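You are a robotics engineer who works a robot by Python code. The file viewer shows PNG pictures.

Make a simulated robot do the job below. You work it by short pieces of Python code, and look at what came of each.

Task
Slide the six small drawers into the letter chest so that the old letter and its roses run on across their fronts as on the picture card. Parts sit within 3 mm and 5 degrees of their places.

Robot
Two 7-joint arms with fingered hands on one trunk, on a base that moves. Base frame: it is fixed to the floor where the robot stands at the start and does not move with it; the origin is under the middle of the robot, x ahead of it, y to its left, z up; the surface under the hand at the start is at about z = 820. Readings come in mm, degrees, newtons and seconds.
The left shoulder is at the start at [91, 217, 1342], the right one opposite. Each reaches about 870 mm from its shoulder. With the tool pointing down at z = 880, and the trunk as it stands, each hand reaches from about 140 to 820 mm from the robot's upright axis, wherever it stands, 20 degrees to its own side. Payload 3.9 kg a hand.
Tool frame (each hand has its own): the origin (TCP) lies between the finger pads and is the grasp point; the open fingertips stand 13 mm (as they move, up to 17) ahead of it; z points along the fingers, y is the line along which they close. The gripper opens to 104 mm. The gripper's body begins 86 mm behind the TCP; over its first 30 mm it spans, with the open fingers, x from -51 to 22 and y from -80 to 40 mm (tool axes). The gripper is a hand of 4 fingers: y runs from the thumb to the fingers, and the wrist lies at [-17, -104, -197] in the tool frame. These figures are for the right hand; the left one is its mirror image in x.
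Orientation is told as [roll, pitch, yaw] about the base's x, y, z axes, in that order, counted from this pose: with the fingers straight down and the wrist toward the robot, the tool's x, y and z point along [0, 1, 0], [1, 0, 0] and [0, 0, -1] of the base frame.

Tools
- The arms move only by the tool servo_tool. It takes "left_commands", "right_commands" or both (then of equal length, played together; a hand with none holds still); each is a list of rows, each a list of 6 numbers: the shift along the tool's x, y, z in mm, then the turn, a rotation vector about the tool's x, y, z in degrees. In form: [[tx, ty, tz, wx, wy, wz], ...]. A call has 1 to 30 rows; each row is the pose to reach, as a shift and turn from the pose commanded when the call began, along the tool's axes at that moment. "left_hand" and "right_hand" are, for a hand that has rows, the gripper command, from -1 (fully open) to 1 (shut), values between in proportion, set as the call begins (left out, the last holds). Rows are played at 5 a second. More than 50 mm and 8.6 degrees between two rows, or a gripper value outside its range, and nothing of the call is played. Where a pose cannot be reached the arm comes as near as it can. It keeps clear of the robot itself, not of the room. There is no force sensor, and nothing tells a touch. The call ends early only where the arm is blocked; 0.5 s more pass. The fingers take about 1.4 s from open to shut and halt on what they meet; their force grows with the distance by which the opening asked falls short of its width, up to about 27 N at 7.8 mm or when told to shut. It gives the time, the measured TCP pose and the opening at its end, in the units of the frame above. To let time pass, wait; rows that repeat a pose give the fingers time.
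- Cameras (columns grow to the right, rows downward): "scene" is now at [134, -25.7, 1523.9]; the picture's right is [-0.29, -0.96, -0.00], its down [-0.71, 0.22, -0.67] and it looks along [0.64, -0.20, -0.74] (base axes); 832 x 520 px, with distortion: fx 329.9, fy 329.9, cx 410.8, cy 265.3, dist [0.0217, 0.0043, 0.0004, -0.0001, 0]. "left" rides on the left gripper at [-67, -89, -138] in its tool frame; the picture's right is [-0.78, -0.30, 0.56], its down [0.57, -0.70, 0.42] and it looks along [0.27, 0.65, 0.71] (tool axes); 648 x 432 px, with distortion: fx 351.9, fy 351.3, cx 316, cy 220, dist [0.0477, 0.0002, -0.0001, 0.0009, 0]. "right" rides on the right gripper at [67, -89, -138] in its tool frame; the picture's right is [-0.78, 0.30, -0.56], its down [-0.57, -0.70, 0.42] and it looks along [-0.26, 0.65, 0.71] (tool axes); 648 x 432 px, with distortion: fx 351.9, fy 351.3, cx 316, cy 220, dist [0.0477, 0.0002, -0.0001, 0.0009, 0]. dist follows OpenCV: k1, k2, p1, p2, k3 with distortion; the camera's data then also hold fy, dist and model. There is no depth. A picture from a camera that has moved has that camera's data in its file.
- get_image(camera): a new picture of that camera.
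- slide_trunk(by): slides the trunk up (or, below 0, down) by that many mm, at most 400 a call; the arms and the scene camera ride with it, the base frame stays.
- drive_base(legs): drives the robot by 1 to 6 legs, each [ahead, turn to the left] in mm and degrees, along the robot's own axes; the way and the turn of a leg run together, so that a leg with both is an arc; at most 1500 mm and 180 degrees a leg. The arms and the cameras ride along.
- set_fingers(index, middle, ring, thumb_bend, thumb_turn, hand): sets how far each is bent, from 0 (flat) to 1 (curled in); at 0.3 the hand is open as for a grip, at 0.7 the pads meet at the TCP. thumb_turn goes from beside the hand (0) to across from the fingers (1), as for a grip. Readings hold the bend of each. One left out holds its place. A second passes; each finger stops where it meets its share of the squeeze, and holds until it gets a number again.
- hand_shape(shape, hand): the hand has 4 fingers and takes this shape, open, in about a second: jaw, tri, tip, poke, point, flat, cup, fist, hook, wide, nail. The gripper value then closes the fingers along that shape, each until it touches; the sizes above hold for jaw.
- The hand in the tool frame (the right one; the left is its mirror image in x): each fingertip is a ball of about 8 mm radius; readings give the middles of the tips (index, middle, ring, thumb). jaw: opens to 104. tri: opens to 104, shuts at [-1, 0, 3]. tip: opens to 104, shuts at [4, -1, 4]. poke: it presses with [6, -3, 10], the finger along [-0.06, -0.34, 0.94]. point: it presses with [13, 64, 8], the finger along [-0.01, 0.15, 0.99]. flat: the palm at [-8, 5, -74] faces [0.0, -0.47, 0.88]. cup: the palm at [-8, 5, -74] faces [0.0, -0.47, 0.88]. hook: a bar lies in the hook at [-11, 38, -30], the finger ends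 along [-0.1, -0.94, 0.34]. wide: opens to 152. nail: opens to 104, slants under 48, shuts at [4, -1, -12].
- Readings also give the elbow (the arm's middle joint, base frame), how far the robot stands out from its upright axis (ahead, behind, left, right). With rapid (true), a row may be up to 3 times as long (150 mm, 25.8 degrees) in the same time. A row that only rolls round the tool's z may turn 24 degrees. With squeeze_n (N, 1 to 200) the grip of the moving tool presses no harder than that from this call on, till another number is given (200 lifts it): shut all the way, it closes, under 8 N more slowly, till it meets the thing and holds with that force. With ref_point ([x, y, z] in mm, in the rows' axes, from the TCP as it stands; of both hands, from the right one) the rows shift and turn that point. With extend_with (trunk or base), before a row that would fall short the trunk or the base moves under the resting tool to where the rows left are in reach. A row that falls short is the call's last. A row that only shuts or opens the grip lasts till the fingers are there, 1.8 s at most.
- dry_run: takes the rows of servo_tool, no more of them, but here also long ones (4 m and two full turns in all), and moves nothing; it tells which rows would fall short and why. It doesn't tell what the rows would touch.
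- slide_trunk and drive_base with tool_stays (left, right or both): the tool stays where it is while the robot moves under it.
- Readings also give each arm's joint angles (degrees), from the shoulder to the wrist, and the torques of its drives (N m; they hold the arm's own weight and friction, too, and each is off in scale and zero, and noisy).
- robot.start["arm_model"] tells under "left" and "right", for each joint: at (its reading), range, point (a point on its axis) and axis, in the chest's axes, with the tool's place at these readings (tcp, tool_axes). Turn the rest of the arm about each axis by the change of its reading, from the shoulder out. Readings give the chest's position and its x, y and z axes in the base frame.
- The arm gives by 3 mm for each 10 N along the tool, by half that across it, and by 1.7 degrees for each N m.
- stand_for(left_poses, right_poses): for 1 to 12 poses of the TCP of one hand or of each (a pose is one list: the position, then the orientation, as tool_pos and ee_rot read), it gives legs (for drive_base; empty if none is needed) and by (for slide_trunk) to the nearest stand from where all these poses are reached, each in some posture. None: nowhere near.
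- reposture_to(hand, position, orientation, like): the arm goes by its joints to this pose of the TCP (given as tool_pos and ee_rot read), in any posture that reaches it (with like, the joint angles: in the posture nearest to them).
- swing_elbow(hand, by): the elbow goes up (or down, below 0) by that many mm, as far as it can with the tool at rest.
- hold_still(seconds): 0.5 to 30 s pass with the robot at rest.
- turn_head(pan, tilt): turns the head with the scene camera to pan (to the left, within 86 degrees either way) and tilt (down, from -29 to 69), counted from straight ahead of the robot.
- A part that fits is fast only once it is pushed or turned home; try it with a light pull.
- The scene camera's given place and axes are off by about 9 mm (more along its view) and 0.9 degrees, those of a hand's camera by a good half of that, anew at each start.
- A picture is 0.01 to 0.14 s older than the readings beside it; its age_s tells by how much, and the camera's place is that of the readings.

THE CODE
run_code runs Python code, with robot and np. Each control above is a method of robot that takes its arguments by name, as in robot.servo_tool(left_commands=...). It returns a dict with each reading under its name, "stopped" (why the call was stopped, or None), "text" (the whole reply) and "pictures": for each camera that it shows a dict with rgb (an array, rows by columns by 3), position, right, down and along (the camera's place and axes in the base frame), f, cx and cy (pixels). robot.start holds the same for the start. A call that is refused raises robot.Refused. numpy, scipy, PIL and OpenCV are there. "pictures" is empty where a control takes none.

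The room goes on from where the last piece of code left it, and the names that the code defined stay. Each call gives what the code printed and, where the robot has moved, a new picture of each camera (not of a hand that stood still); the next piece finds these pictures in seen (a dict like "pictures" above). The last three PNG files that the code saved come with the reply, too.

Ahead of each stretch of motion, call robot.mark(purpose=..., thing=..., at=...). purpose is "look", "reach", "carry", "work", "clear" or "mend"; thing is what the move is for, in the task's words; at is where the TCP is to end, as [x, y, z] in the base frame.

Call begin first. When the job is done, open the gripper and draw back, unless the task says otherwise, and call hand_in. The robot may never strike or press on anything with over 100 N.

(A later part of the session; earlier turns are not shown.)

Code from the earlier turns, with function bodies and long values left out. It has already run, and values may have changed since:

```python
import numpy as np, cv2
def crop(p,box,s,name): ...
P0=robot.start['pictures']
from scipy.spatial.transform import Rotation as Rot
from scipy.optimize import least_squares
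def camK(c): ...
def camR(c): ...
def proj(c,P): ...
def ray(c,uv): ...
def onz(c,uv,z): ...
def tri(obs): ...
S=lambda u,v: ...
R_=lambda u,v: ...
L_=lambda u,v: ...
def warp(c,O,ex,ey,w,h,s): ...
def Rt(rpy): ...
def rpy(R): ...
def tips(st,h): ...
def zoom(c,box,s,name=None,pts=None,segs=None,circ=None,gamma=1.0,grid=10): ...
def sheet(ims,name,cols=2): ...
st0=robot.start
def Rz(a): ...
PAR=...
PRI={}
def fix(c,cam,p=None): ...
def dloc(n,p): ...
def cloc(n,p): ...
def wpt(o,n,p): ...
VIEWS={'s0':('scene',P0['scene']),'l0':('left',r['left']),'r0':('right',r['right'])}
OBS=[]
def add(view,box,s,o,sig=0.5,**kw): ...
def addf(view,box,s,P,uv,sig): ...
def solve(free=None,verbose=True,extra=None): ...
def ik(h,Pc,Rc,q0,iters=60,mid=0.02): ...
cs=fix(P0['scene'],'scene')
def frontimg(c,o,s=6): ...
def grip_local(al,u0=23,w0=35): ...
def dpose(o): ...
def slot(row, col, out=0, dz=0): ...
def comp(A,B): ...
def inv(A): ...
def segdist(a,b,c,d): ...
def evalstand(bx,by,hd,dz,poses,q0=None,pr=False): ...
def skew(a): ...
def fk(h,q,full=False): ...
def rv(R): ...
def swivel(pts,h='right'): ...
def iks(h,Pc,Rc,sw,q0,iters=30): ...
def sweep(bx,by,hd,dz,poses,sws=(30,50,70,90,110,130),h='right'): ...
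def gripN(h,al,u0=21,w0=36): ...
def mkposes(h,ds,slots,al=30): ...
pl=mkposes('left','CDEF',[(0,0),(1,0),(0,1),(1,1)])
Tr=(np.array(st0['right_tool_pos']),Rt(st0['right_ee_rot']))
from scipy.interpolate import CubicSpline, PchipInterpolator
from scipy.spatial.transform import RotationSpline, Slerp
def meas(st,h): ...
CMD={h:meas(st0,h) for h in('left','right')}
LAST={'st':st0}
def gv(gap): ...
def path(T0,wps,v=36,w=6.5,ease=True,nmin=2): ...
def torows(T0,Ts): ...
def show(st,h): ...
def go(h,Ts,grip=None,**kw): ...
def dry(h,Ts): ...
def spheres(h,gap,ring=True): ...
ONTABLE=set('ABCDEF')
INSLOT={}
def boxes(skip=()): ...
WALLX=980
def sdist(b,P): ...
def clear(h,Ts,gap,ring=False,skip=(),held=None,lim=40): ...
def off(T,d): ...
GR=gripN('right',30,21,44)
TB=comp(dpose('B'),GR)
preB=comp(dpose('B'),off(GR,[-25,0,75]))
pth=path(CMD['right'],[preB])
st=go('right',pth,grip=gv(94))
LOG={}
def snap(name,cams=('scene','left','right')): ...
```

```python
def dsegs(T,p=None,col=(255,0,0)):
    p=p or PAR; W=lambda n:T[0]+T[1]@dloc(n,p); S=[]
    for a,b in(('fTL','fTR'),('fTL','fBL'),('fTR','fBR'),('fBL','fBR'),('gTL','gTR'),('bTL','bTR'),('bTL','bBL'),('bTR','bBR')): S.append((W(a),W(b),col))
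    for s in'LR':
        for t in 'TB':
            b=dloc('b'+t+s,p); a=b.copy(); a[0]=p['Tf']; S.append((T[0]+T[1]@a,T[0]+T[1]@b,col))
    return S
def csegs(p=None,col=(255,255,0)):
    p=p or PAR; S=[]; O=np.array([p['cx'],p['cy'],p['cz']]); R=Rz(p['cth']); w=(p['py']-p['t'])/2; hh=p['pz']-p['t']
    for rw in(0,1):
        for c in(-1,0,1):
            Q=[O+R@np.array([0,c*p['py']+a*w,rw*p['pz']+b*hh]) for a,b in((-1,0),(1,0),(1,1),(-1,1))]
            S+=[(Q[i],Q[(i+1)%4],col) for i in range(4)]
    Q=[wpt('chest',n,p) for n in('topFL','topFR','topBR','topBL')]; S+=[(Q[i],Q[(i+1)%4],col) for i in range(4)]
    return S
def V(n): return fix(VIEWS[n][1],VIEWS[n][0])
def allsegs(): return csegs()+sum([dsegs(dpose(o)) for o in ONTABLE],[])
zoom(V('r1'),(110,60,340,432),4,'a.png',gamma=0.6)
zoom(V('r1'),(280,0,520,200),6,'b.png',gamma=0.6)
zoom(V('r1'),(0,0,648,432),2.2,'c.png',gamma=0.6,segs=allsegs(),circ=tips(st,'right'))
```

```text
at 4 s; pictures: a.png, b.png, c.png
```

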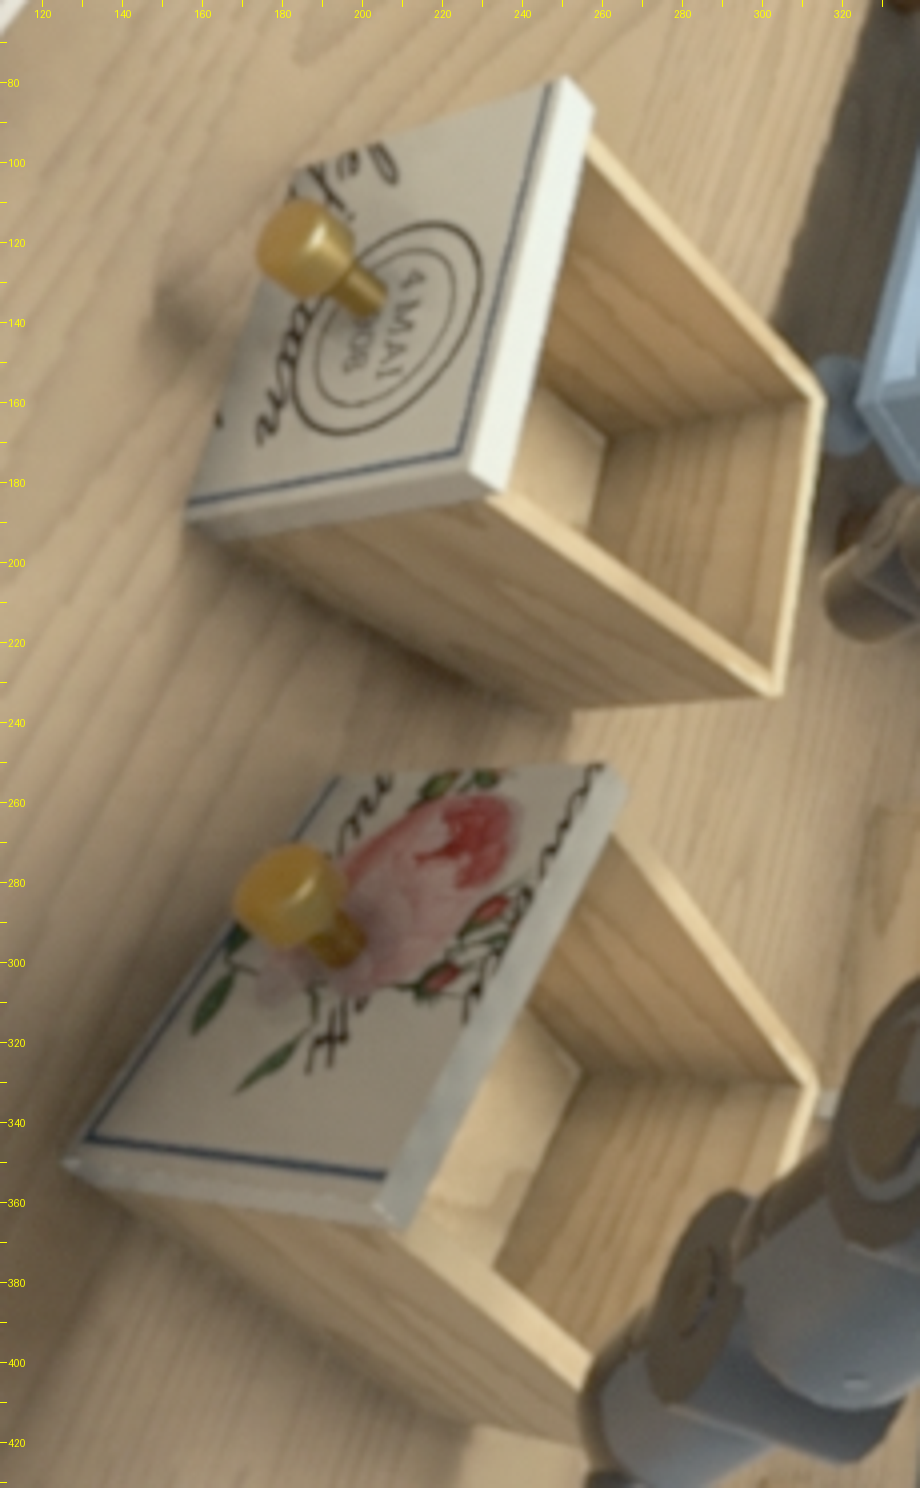

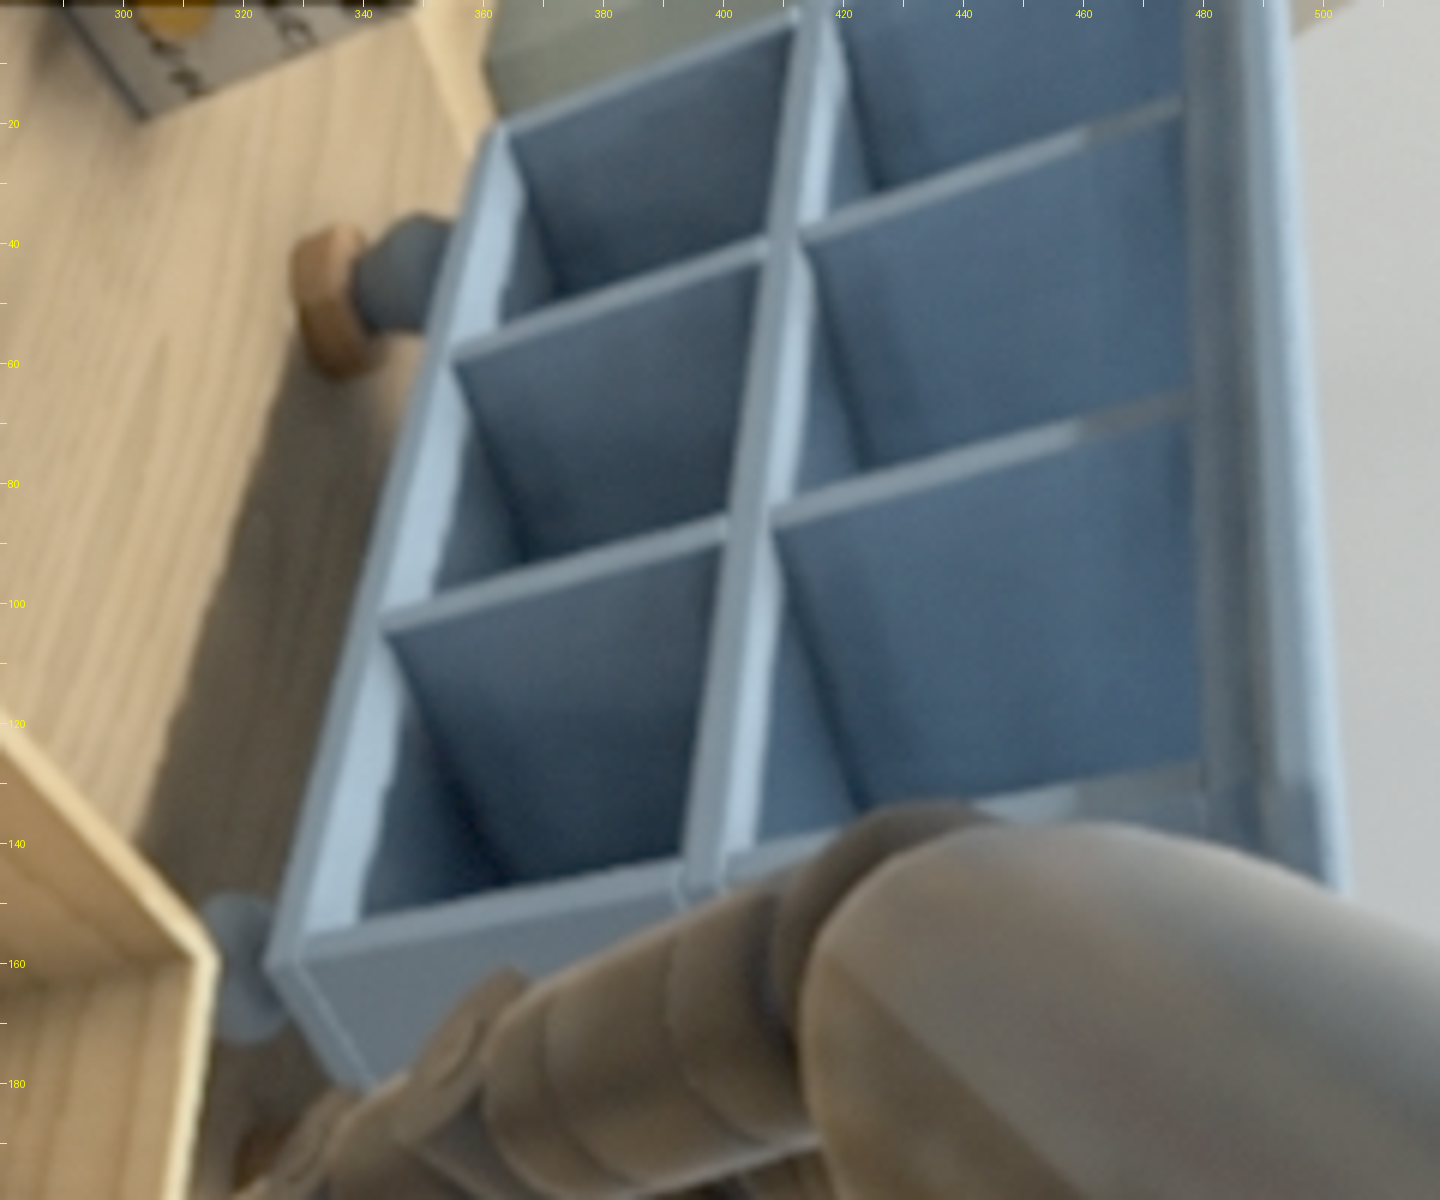

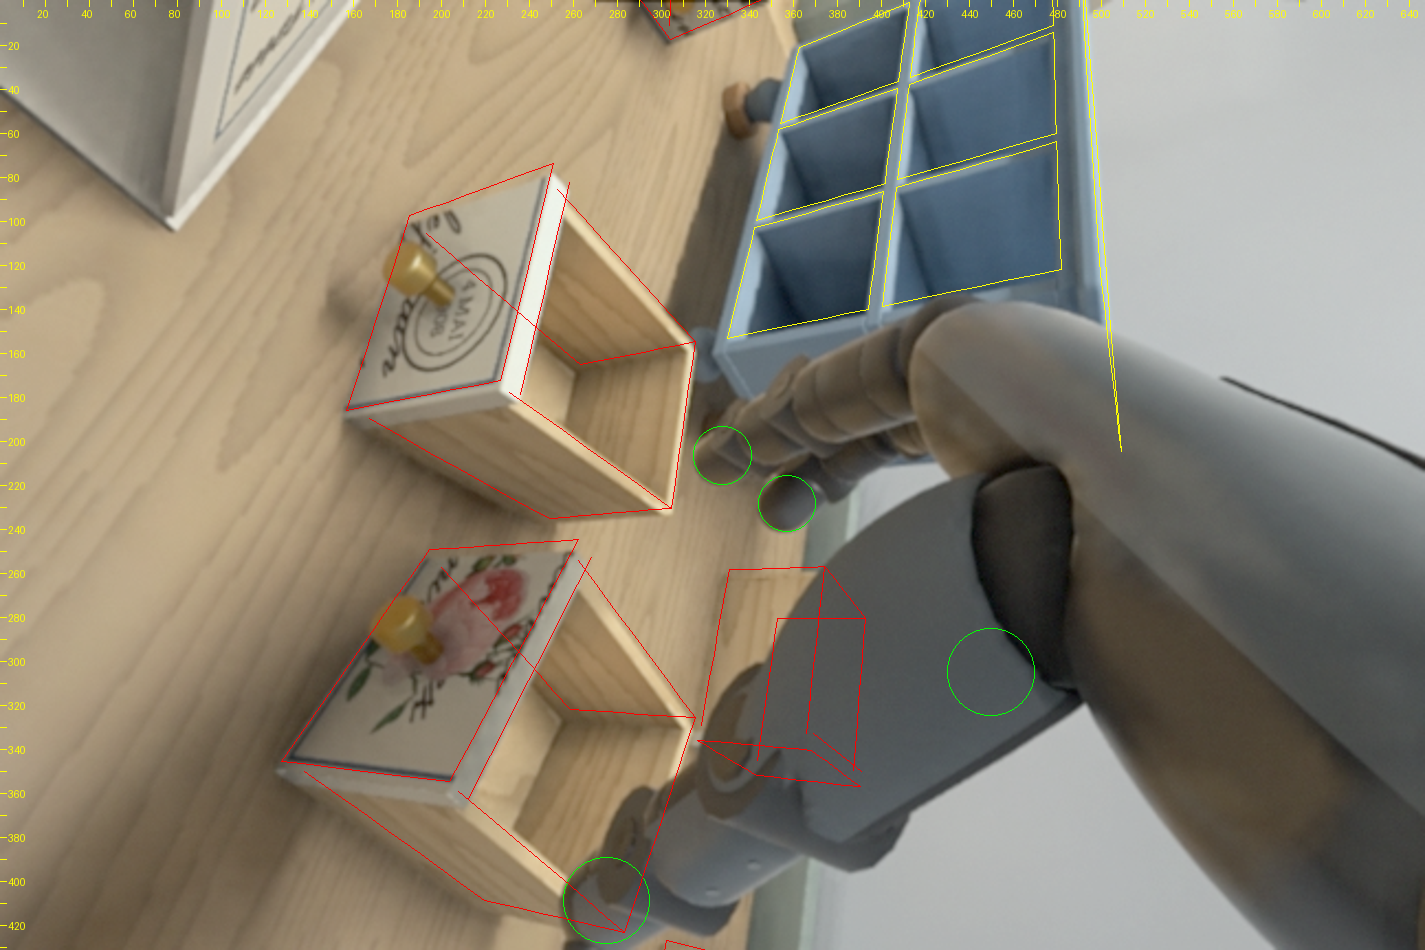

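```python
PAR.update(ow=78,oh=68)
_cloc=cloc
def cloc(n,p):
    if n[0]=='o':
        rw,c=int(n[1]),int(n[2]); return np.array([0,(1-c)*p['py']+(1 if n[4]=='L' else -1)*p['ow']/2,rw*p['pz']+(p['oh'] if n[3]=='T' else 0)])
    return _cloc(n,p)
def csegs(p=None,col=(255,255,0)):
    p=p or PAR; S=[]
    for rw in(0,1):
        for c in(0,1,2):
            Q=[wpt('chest',f'o{rw}{c}{k}',p) for k in('BL','BR','TR','TL')]; S+=[(Q[i],Q[(i+1)%4],col) for i in range(4)]
    Q=[wpt('chest',n,p) for n in('topFL','topFR','topBR','topBL')]; S+=[(Q[i],Q[(i+1)%4],col) for i in range(4)]
    return S
b=(110,60)
add('r1',b,4,'A',0.7,fTL=(565,75),gTL=(595,108),fTR=(466,472),gTR=(498,495),fBR=(184,518),bTL=(825,397),bTR=(781,697),fBL=(292,170))
add('r1',b,4,'B',0.7,fTL=(606,763),gTL=(628,788),fTR=(376,1214),gTR=(403,1233),fBR=(61,1163),fBL=(330,775),bTL=(818,1083))
add('r1',(280,0),6,'chest',0.6,o00BL=(503,137),o00TL=(793,28),o00BR=(459,345),o00TR=(768,236),o01BL=(453,363),o01TL=(764,253),o01BR=(385,607),o01TR=(726,512),
 o02BL=(380,632),o02TL=(723,538),o02BR=(304,932),o02TR=(683,857),o10BR=(803,224),o10TR=(1182,95),o11BL=(800,243),o11TL=(1183,113),o11BR=(772,502),o11TR=(1191,387),
 o12BL=(770,528),o12TL=(1193,413),o12BR=(724,850),o12TR=(1200,759),botFR=(263,965))
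add('r1',(0,0),2.2,'card',1.0,BR=(174,230))
PRI['Tf']=(8,2); PRI['zt']=(830,15)
# per-view pose noise
def addview(v,sp=0.5,sr=0.12):
    for a in('rx','ry','rz'): PAR['v'+v+a]=0.; PRI['v'+v+a]=(0,sr)
    for a in('tx','ty','tz'): PAR['v'+v+a]=0.; PRI['v'+v+a]=(0,sp)
def Vp(v,p):
    c=fix(VIEWS[v][1],VIEWS[v][0],p)
    return fix(c,'v'+v,p) if 'v'+v+'rx' in p else c
def V(v): return Vp(v,PAR)
def solve(free=None,verbose=True,extra=None,thr=1.5):
    keys=list(free or PAR.keys()); byv={}
    for ob in OBS: byv.setdefault(ob[0],[]).append(ob)
    def res(x,det=False):
        p=dict(PAR); p.update(zip(keys,x)); out=[]; D=[]
        for v,obs in byv.items():
            e=proj(Vp(v,p),[wpt(o,n,p) for _,o,n,_,_ in obs])-np.array([ob[3] for ob in obs])
            out.append((e/np.array([ob[4] for ob in obs])[:,None]).ravel())
            if det: D+=[(v,ob[1],ob[2],ee) for ob,ee in zip(obs,e)]
        out.append(np.array([(p[k]-m)/s for k,(m,s) in PRI.items()]))
        if extra: out.append(extra(p))
        return D if det else np.concatenate(out)
    x0=np.array([PAR[k] for k in keys],float)
    so=least_squares(lambda d:res(x0+d-1),np.ones(len(keys)),loss='soft_l1',f_scale=2,diff_step=1e-4,max_nfev=25)
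    x=x0+so.x-1; sd=np.sqrt(np.diag(np.linalg.pinv(so.jac.T@so.jac)))
    PAR.update(zip(keys,x))
    if verbose:
        print('rms',np.sqrt(np.mean(so.fun**2)))
        print(', '.join(f'{k}={PAR[k]:.2f}±{s:.2f}' for k,s in zip(keys,sd) if k[0]!='v'))
        for d in res(x,True):
            if np.abs(d[3]).max()>thr: print(d)
for v in('r0','r1','l0'): addview(v)
solve()
zoom(V('r1'),(0,0,648,432),2.2,'c.png',gamma=0.6,segs=allsegs(),circ=tips(st,'right'))
zoom(V('s1'),(420,150,600,300),7,'a.png',gamma=0.6,circ=tips(st,'right'),pts=[VIEWS['r1'][1]['position']])
```

```text
rms 0.7310559936067432
zt=834.51±1.49, Wf=75.73±0.31, Hf=63.89±0.42, Tf=7.28±0.36, Wb=73.12±0.38, Hb=59.68±0.46, L=98.14±0.35, cx=745.03±1.38, cy=-53.17±0.91, cz=884.41±1.49, cth=-1.82±0.20, py=83.84±0.31, pz=73.69±0.33, t=6.84±0.53, of=5.95±0.82, Wt=272.49±0.91, Dt=104.99±1.01, ztop=154.88±0.96, kx=558.74±1.16, ky=-138.40±0.81, kth=-1.62±0.26, kW=299.27±1.23, kH=192.55±2.95, kB=92.23±1.31, kD=129.69±0.93, Ax=611.26±1.18, Ay=-265.06±0.64, Ath=8.40±0.23, Bx=655.29±1.37, By=-363.33±0.74, Bth=-14.04±0.26, Cx=691.72±1.64, Cy=-500.42±1.08, Cth=184.16±0.38, Dx=654.01±1.30, Dy=-0.28±0.93, Dth=109.36±0.33, Ex=904.49±2.01, Ey=-334.34±1.26, Eth=90.60±0.39, Fx=905.11±2.32, Fy=-523.97±1.48, Fth=87.77±0.46, scenerx=-1.59±0.12, scenery=0.51±0.18, scenerz=0.99±0.13, scenetx=-4.26±2.12, scenety=4.48±1.42, scenetz=19.10±1.06, leftrx=-0.13±0.19, leftry=0.61±0.20, leftrz=0.41±0.18, lefttx=3.46±1.16, leftty=-0.77±0.99, lefttz=7.26±1.44, rightrx=0.01±0.18, rightry=0.16±0.13, rightrz=-0.14±0.14, righttx=-0.98±0.88, rightty=-1.89±1.07, righttz=-3.15±1.25, ow=77.31±0.52, oh=66.38±0.34
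('s0', 'fixed', (np.float64(496.09999999999997), np.float64(-15.402093937113063), np.float64(1286.9005254262138)), array([-0.485, -1.579]))
('l0', 'E', 'fBL', array([ 0.479, -1.691]))
('l0', 'fixed', (np.float64(615.5), np.float64(-26.704520185945473), np.float64(1285.5202497690698)), array([-1.558, -0.783]))
('r0', 'fixed', (np.float64(510.5), np.float64(-416.1), np.float64(1241.7)), array([-2.082,  0.363]))
('r0', 'fixed', (np.float64(510.40000000000003), np.float64(-440.0), np.float64(1245.5)), array([-1.397,  2.543]))
('r1', 'A', 'fBL', array([ 1.817, -0.693]))
at 4 s; pictures: c.png, a.png
```

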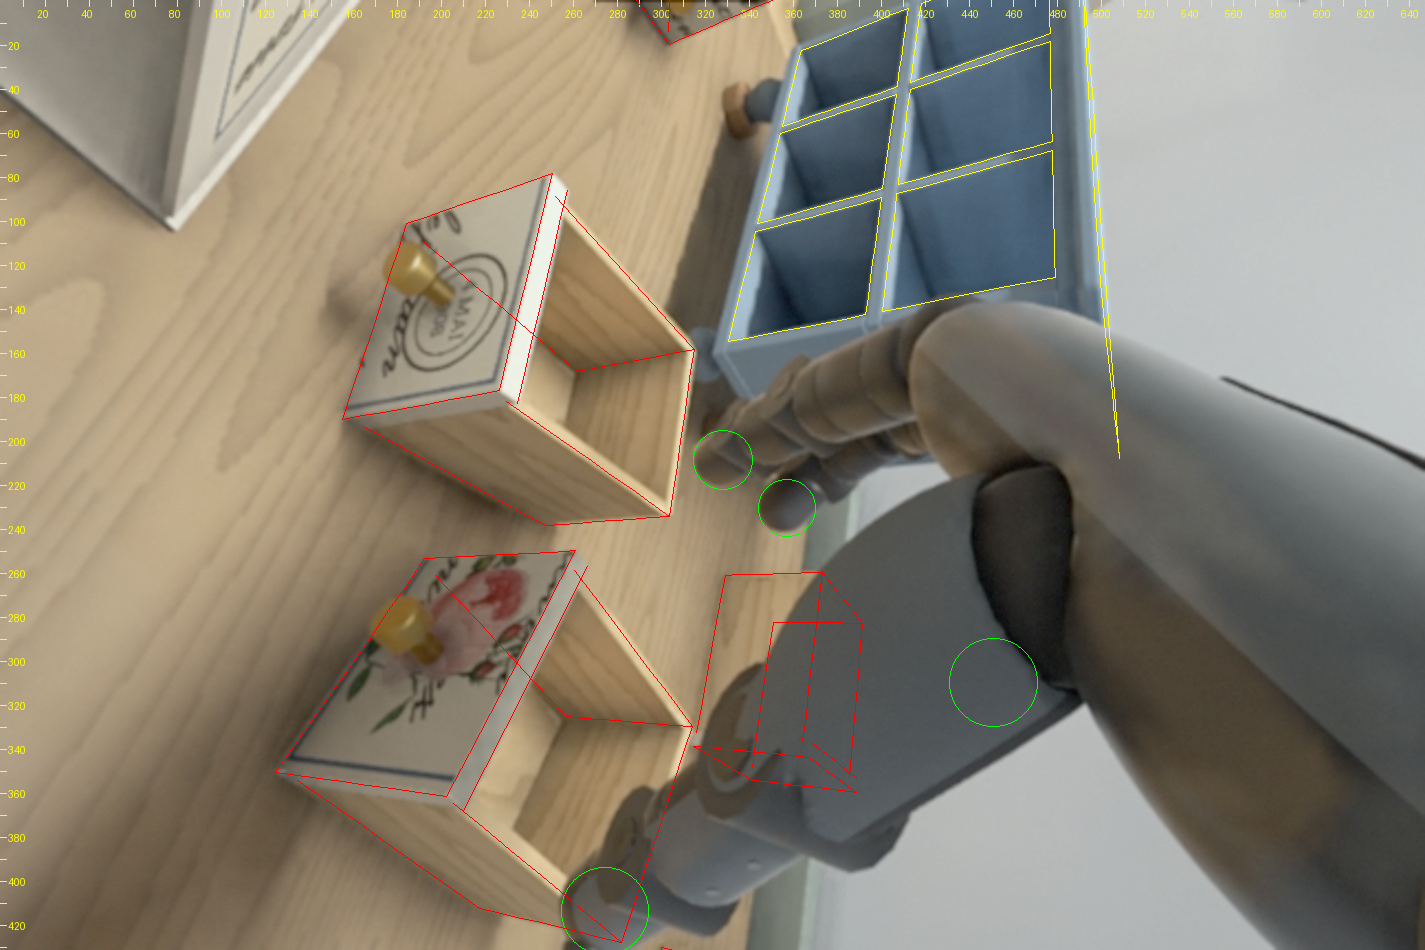

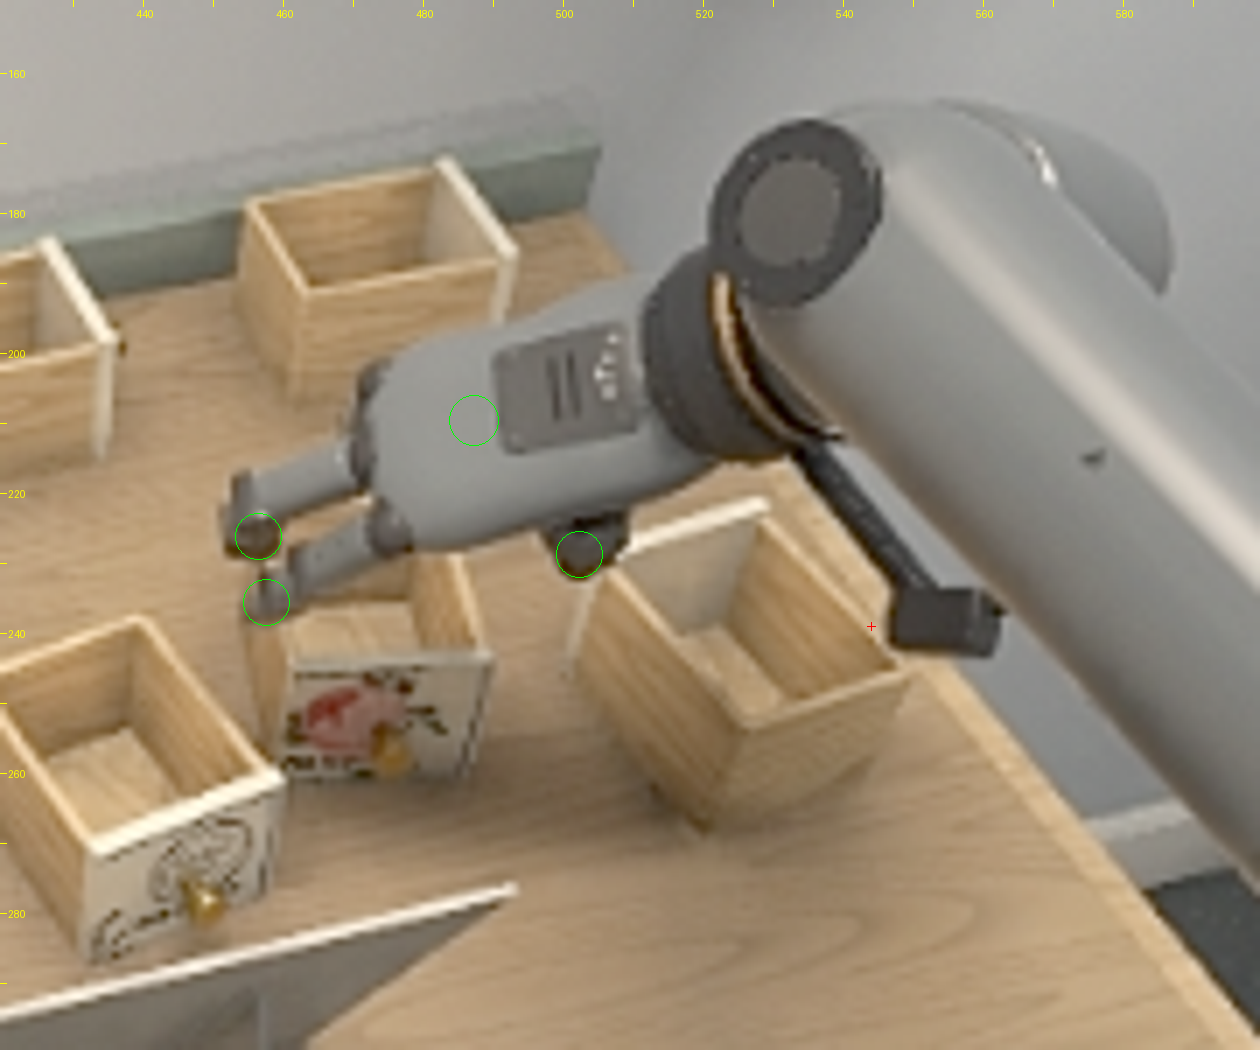

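```python
def bias(h,k=1.0):
    M=meas(LAST['st'],h); return (M[0]-CMD[h][0])*k, rv(M[1]@CMD[h][1].T)*k
def corr(h,T,k=1.0):
    dp,dr=bias(h,k); return T[0]-dp, Rot.from_rotvec(-dr).as_matrix()@T[1]
GR=gripN('right',30,21.5,44)
TB=comp(dpose('B'),GR)
pth=path(CMD['right'],[corr('right',TB)],v=25)
clear('right',pth,92)
st=go('right',pth)
snap('2',('scene','right'))
zoom(V('r2'),(0,0,648,432),2,'a.png',gamma=0.6,segs=allsegs(),circ=tips(st,'right'))
print('in drawer frame',(tips(st,'right')-dpose('B')[0])@dpose('B')[1])
st=go('right',[CMD['right']],grip=1,squeeze_n=12)
snap('3',('scene','right'))
print('in drawer frame',(tips(st,'right')-dpose('B')[0])@dpose('B')[1], st['right_bend'])
zoom(V('r3'),(0,0,648,432),2,'b.png',gamma=0.6,segs=allsegs(),circ=tips(st,'right'))
```

```text
clearance {'table': (25.2, 'idx', 5), 'B': (3.9, 'mid', 5), 'Bknob': (34.0, 'idx', 5), 'A': (9.0, 'idx', 3), 'C': (34.0, 'th', 5)}
t=6.0 stopped=None pos=[ 675.6 -367.9  877.4] rpy=[-30.2, 0.1, 75.7] err=[0.09  0.892 0.714] roterr=[-0.072  0.121 -0.237] gap=92.4
  q=[27.0, 37.1, -11.7, 62.6, 76.4, -55.3, -98.6] elbow=[229.6, -379.8, 1131.4] chest=[-0.6, 0.7, 1323.2] tips=[[12.1, 54.1, 3.7], [-11.6, 54.7, 4.0], [-29.1, -7.5, -54.2], [0.6, -56.4, 3.5]]
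in drawer frame [[ 12.464  54.621  33.516]
 [ 33.101  55.148  45.177]
 [ 18.669  -6.884 104.39 ]
 [ 21.802 -55.912  39.667]]
t=9.7 stopped=None pos=[ 675.4 -368.4  877.3] rpy=[-30.2, 0.1, 75.6] err=[-0.11   0.392  0.614] roterr=[-0.072  0.121 -0.337] gap=0.5
  q=[27.0, 37.1, -11.7, 62.6, 76.4, -55.3, -98.6] elbow=[228.5, -379.7, 1130.1] chest=[-0.4, 0.7, 1323.1] tips=[[6.9, 5.1, 4.4], [-10.7, 6.8, 2.6], [-29.9, -6.7, -55.0], [-0.3, -12.3, 2.8]]
in drawer frame [[ 17.024   5.076  35.512]
 [ 31.341   6.704  45.918]
 [ 18.877  -6.614 105.382]
 [ 22.333 -12.349  40.547]] [0.7, 0.71, 0.96, 0.67, 1.0]
at 10 s; pictures: scene, right, a.png, b.png
```

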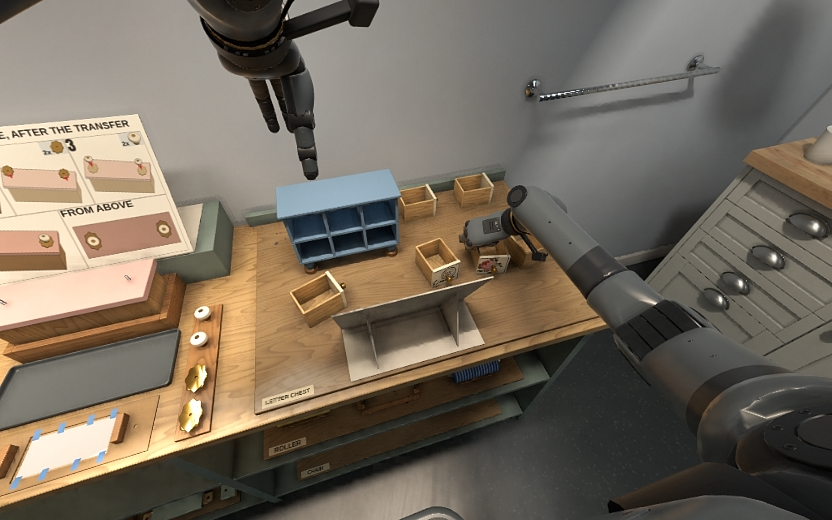

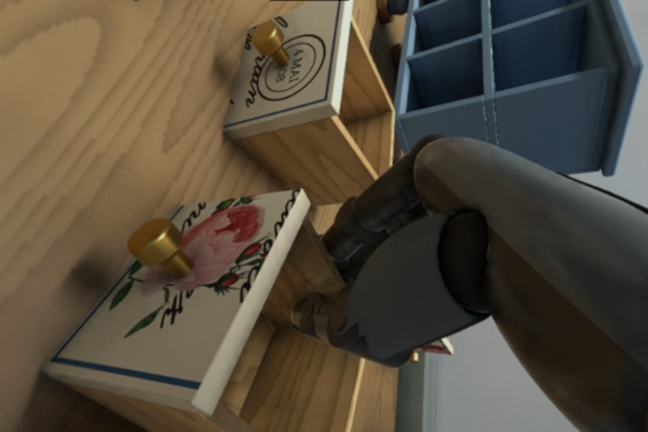

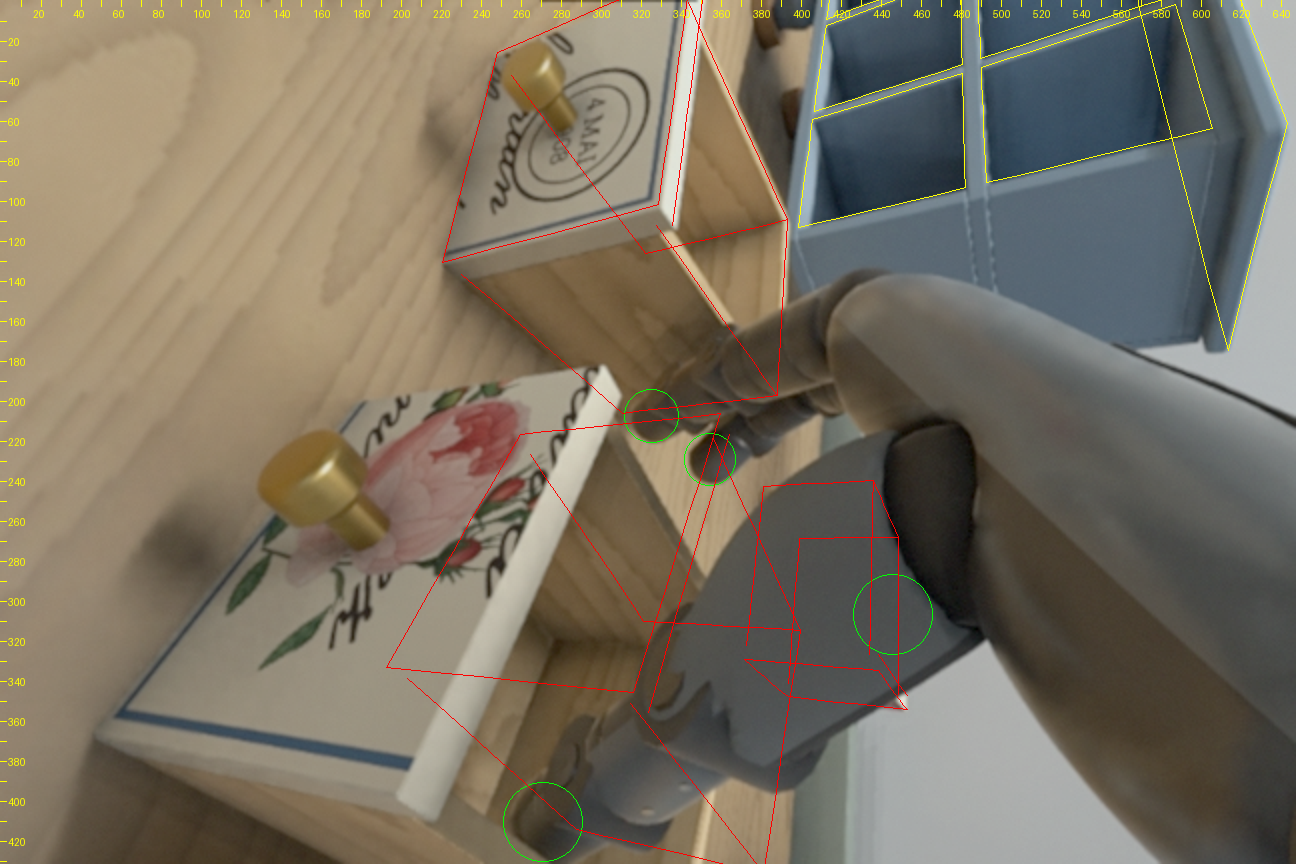

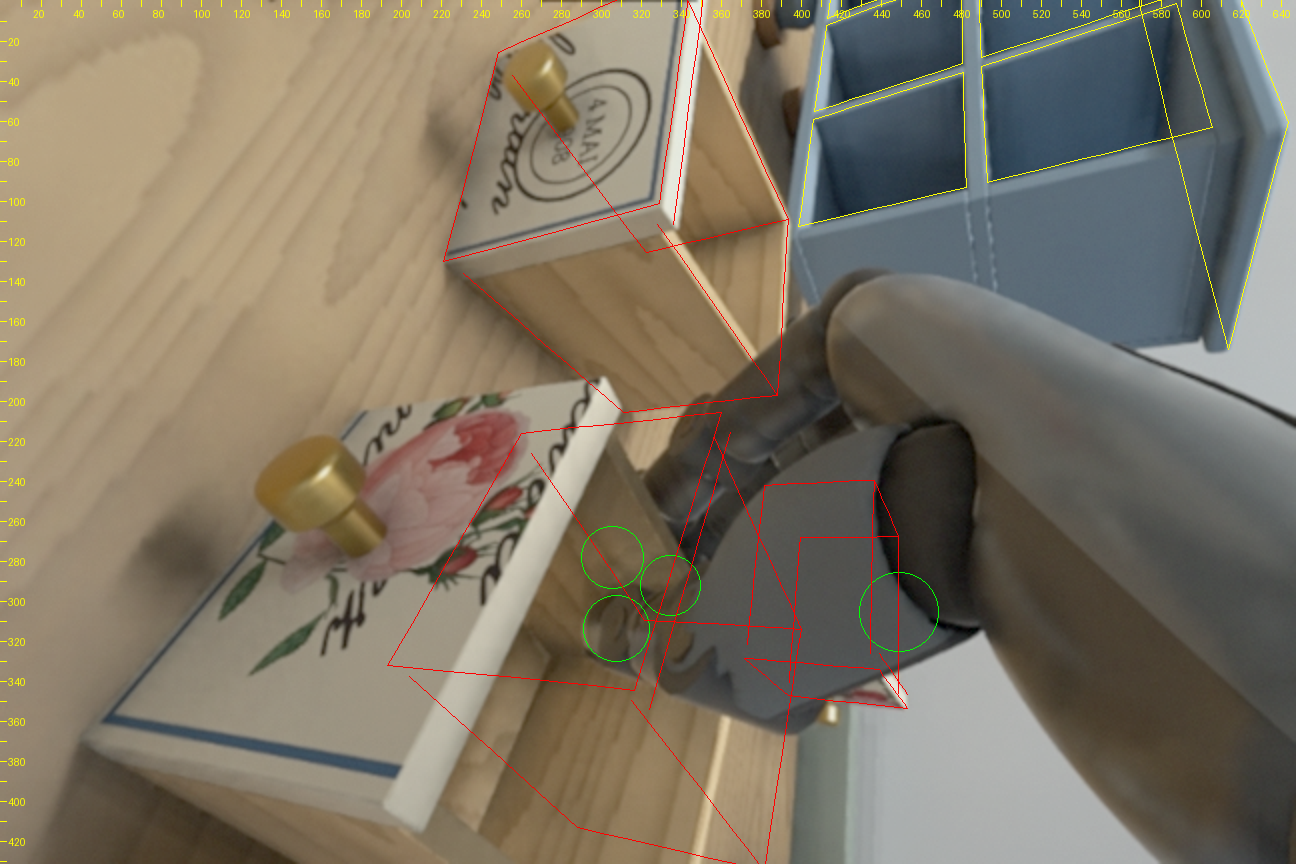

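```python
sheet([zoom(V(v),(400,170,570,300),5,gamma=0.6,segs=allsegs() if k else None,circ=tips(LOG[v[1]],'right') if k else None) for v in('s2','s3') for k in(0,1)],'a.png')
zoom(V('r3'),(20,160,420,432),3.5,'b.png',gamma=0.5)
zoom(V('r2'),(20,160,420,432),3.5,'c.png',gamma=0.5)
print(LOG['2']['text']); print(LOG['3']['text'])
```

```text
time: 6.0
left_tool_pos: [556.5, -15.1, 1288.0]
left_ee_rot: [-0.1, 0.0, 0.0]
left_finger_gap: 103.7
left_shape: jaw
left_bend: [0.3, 0.3, 0.3, 0.3, 0.98]
left_fingertips: [[-11.5, 59.3, 2.6], [11.2, 59.4, 4.5], [35.2, 60.0, 0.3], [-0.2, -60.2, 1.3]]
left_joint angles: [91.7, 45.7, -55.6, 93.1, -113.2, 93.6, -117.5]
left_joint torques: [17.01, 4.71, 9.71, -1.53, -0.04, -0.36, -0.03]
left_elbow: [357.3, 319.7, 1402.6]
right_tool_pos: [675.6, -367.9, 877.4]
right_ee_rot: [-30.2, 0.1, 75.7]
right_finger_gap: 92.4
right_shape: tri
right_bend: [0.34, 0.34, 0.95, 0.34, 0.98]
right_fingertips: [[12.1, 54.1, 3.7], [-11.6, 54.7, 4.0], [-29.1, -7.5, -54.2], [0.6, -56.4, 3.5]]
right_joint angles: [27.0, 37.1, -11.7, 62.6, 76.4, -55.3, -98.6]
right_joint torques: [14.61, 10.01, 5.72, 6.52, -0.08, 0.33, 0.07]
right_elbow: [229.6, -379.8, 1131.4]
right joints allow a turn about the tool's z of: [90.0, -210.0]
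trunk travel left (down, up): [-775.0, 165.0]
robot x, y, heading: [-3.2, -0.7, -0.4]
stands out: [712.0, 235.0, 392.0, 504.0]
chest position: [-0.6, 0.7, 1323.2]
chest axes: [[1.0, 0.0, -0.0001], [0.0, 1.0, 0.0001], [0.0001, -0.0001, 1.0]]
head pan, tilt: [-16.9, 47.8]
time: 9.7
left_tool_pos: [556.6, -15.2, 1287.9]
left_ee_rot: [-0.1, 0.0, 0.0]
left_finger_gap: 103.7
left_shape: jaw
left_bend: [0.3, 0.3, 0.3, 0.3, 0.98]
left_fingertips: [[-11.5, 59.3, 2.6], [11.2, 59.4, 4.5], [35.2, 60.0, 0.3], [-0.2, -60.2, 1.3]]
left_joint angles: [91.7, 45.7, -55.6, 93.1, -113.2, 93.6, -117.5]
left_joint torques: [17.5, 4.29, 9.47, -1.82, -0.03, -0.29, 0.03]
left_elbow: [357.3, 319.7, 1402.6]
right_tool_pos: [675.4, -368.4, 877.3]
right_ee_rot: [-30.2, 0.1, 75.6]
right_finger_gap: 0.5
right_shape: tri
right_bend: [0.7, 0.71, 0.96, 0.67, 1.0]
right_fingertips: [[6.9, 5.1, 4.4], [-10.7, 6.8, 2.6], [-29.9, -6.7, -55.0], [-0.3, -12.3, 2.8]]
right_joint angles: [27.0, 37.1, -11.7, 62.6, 76.4, -55.3, -98.6]
right_joint torques: [15.7, 9.05, 5.6, 6.42, -0.08, 0.24, -0.01]
right_elbow: [228.5, -379.7, 1130.1]
right joints allow a turn about the tool's z of: [90.0, -210.0]
trunk travel left (down, up): [-775.0, 165.0]
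robot x, y, heading: [-3.2, -0.7, -0.4]
stands out: [706.0, 235.0, 392.0, 504.0]
chest position: [-0.4, 0.7, 1323.1]
chest axes: [[1.0, 0.0, -0.0002], [0.0, 1.0, 0.0001], [0.0002, -0.0001, 1.0]]
head pan, tilt: [-16.9, 47.8]
at 10 s; pictures: a.png, b.png, c.png
```

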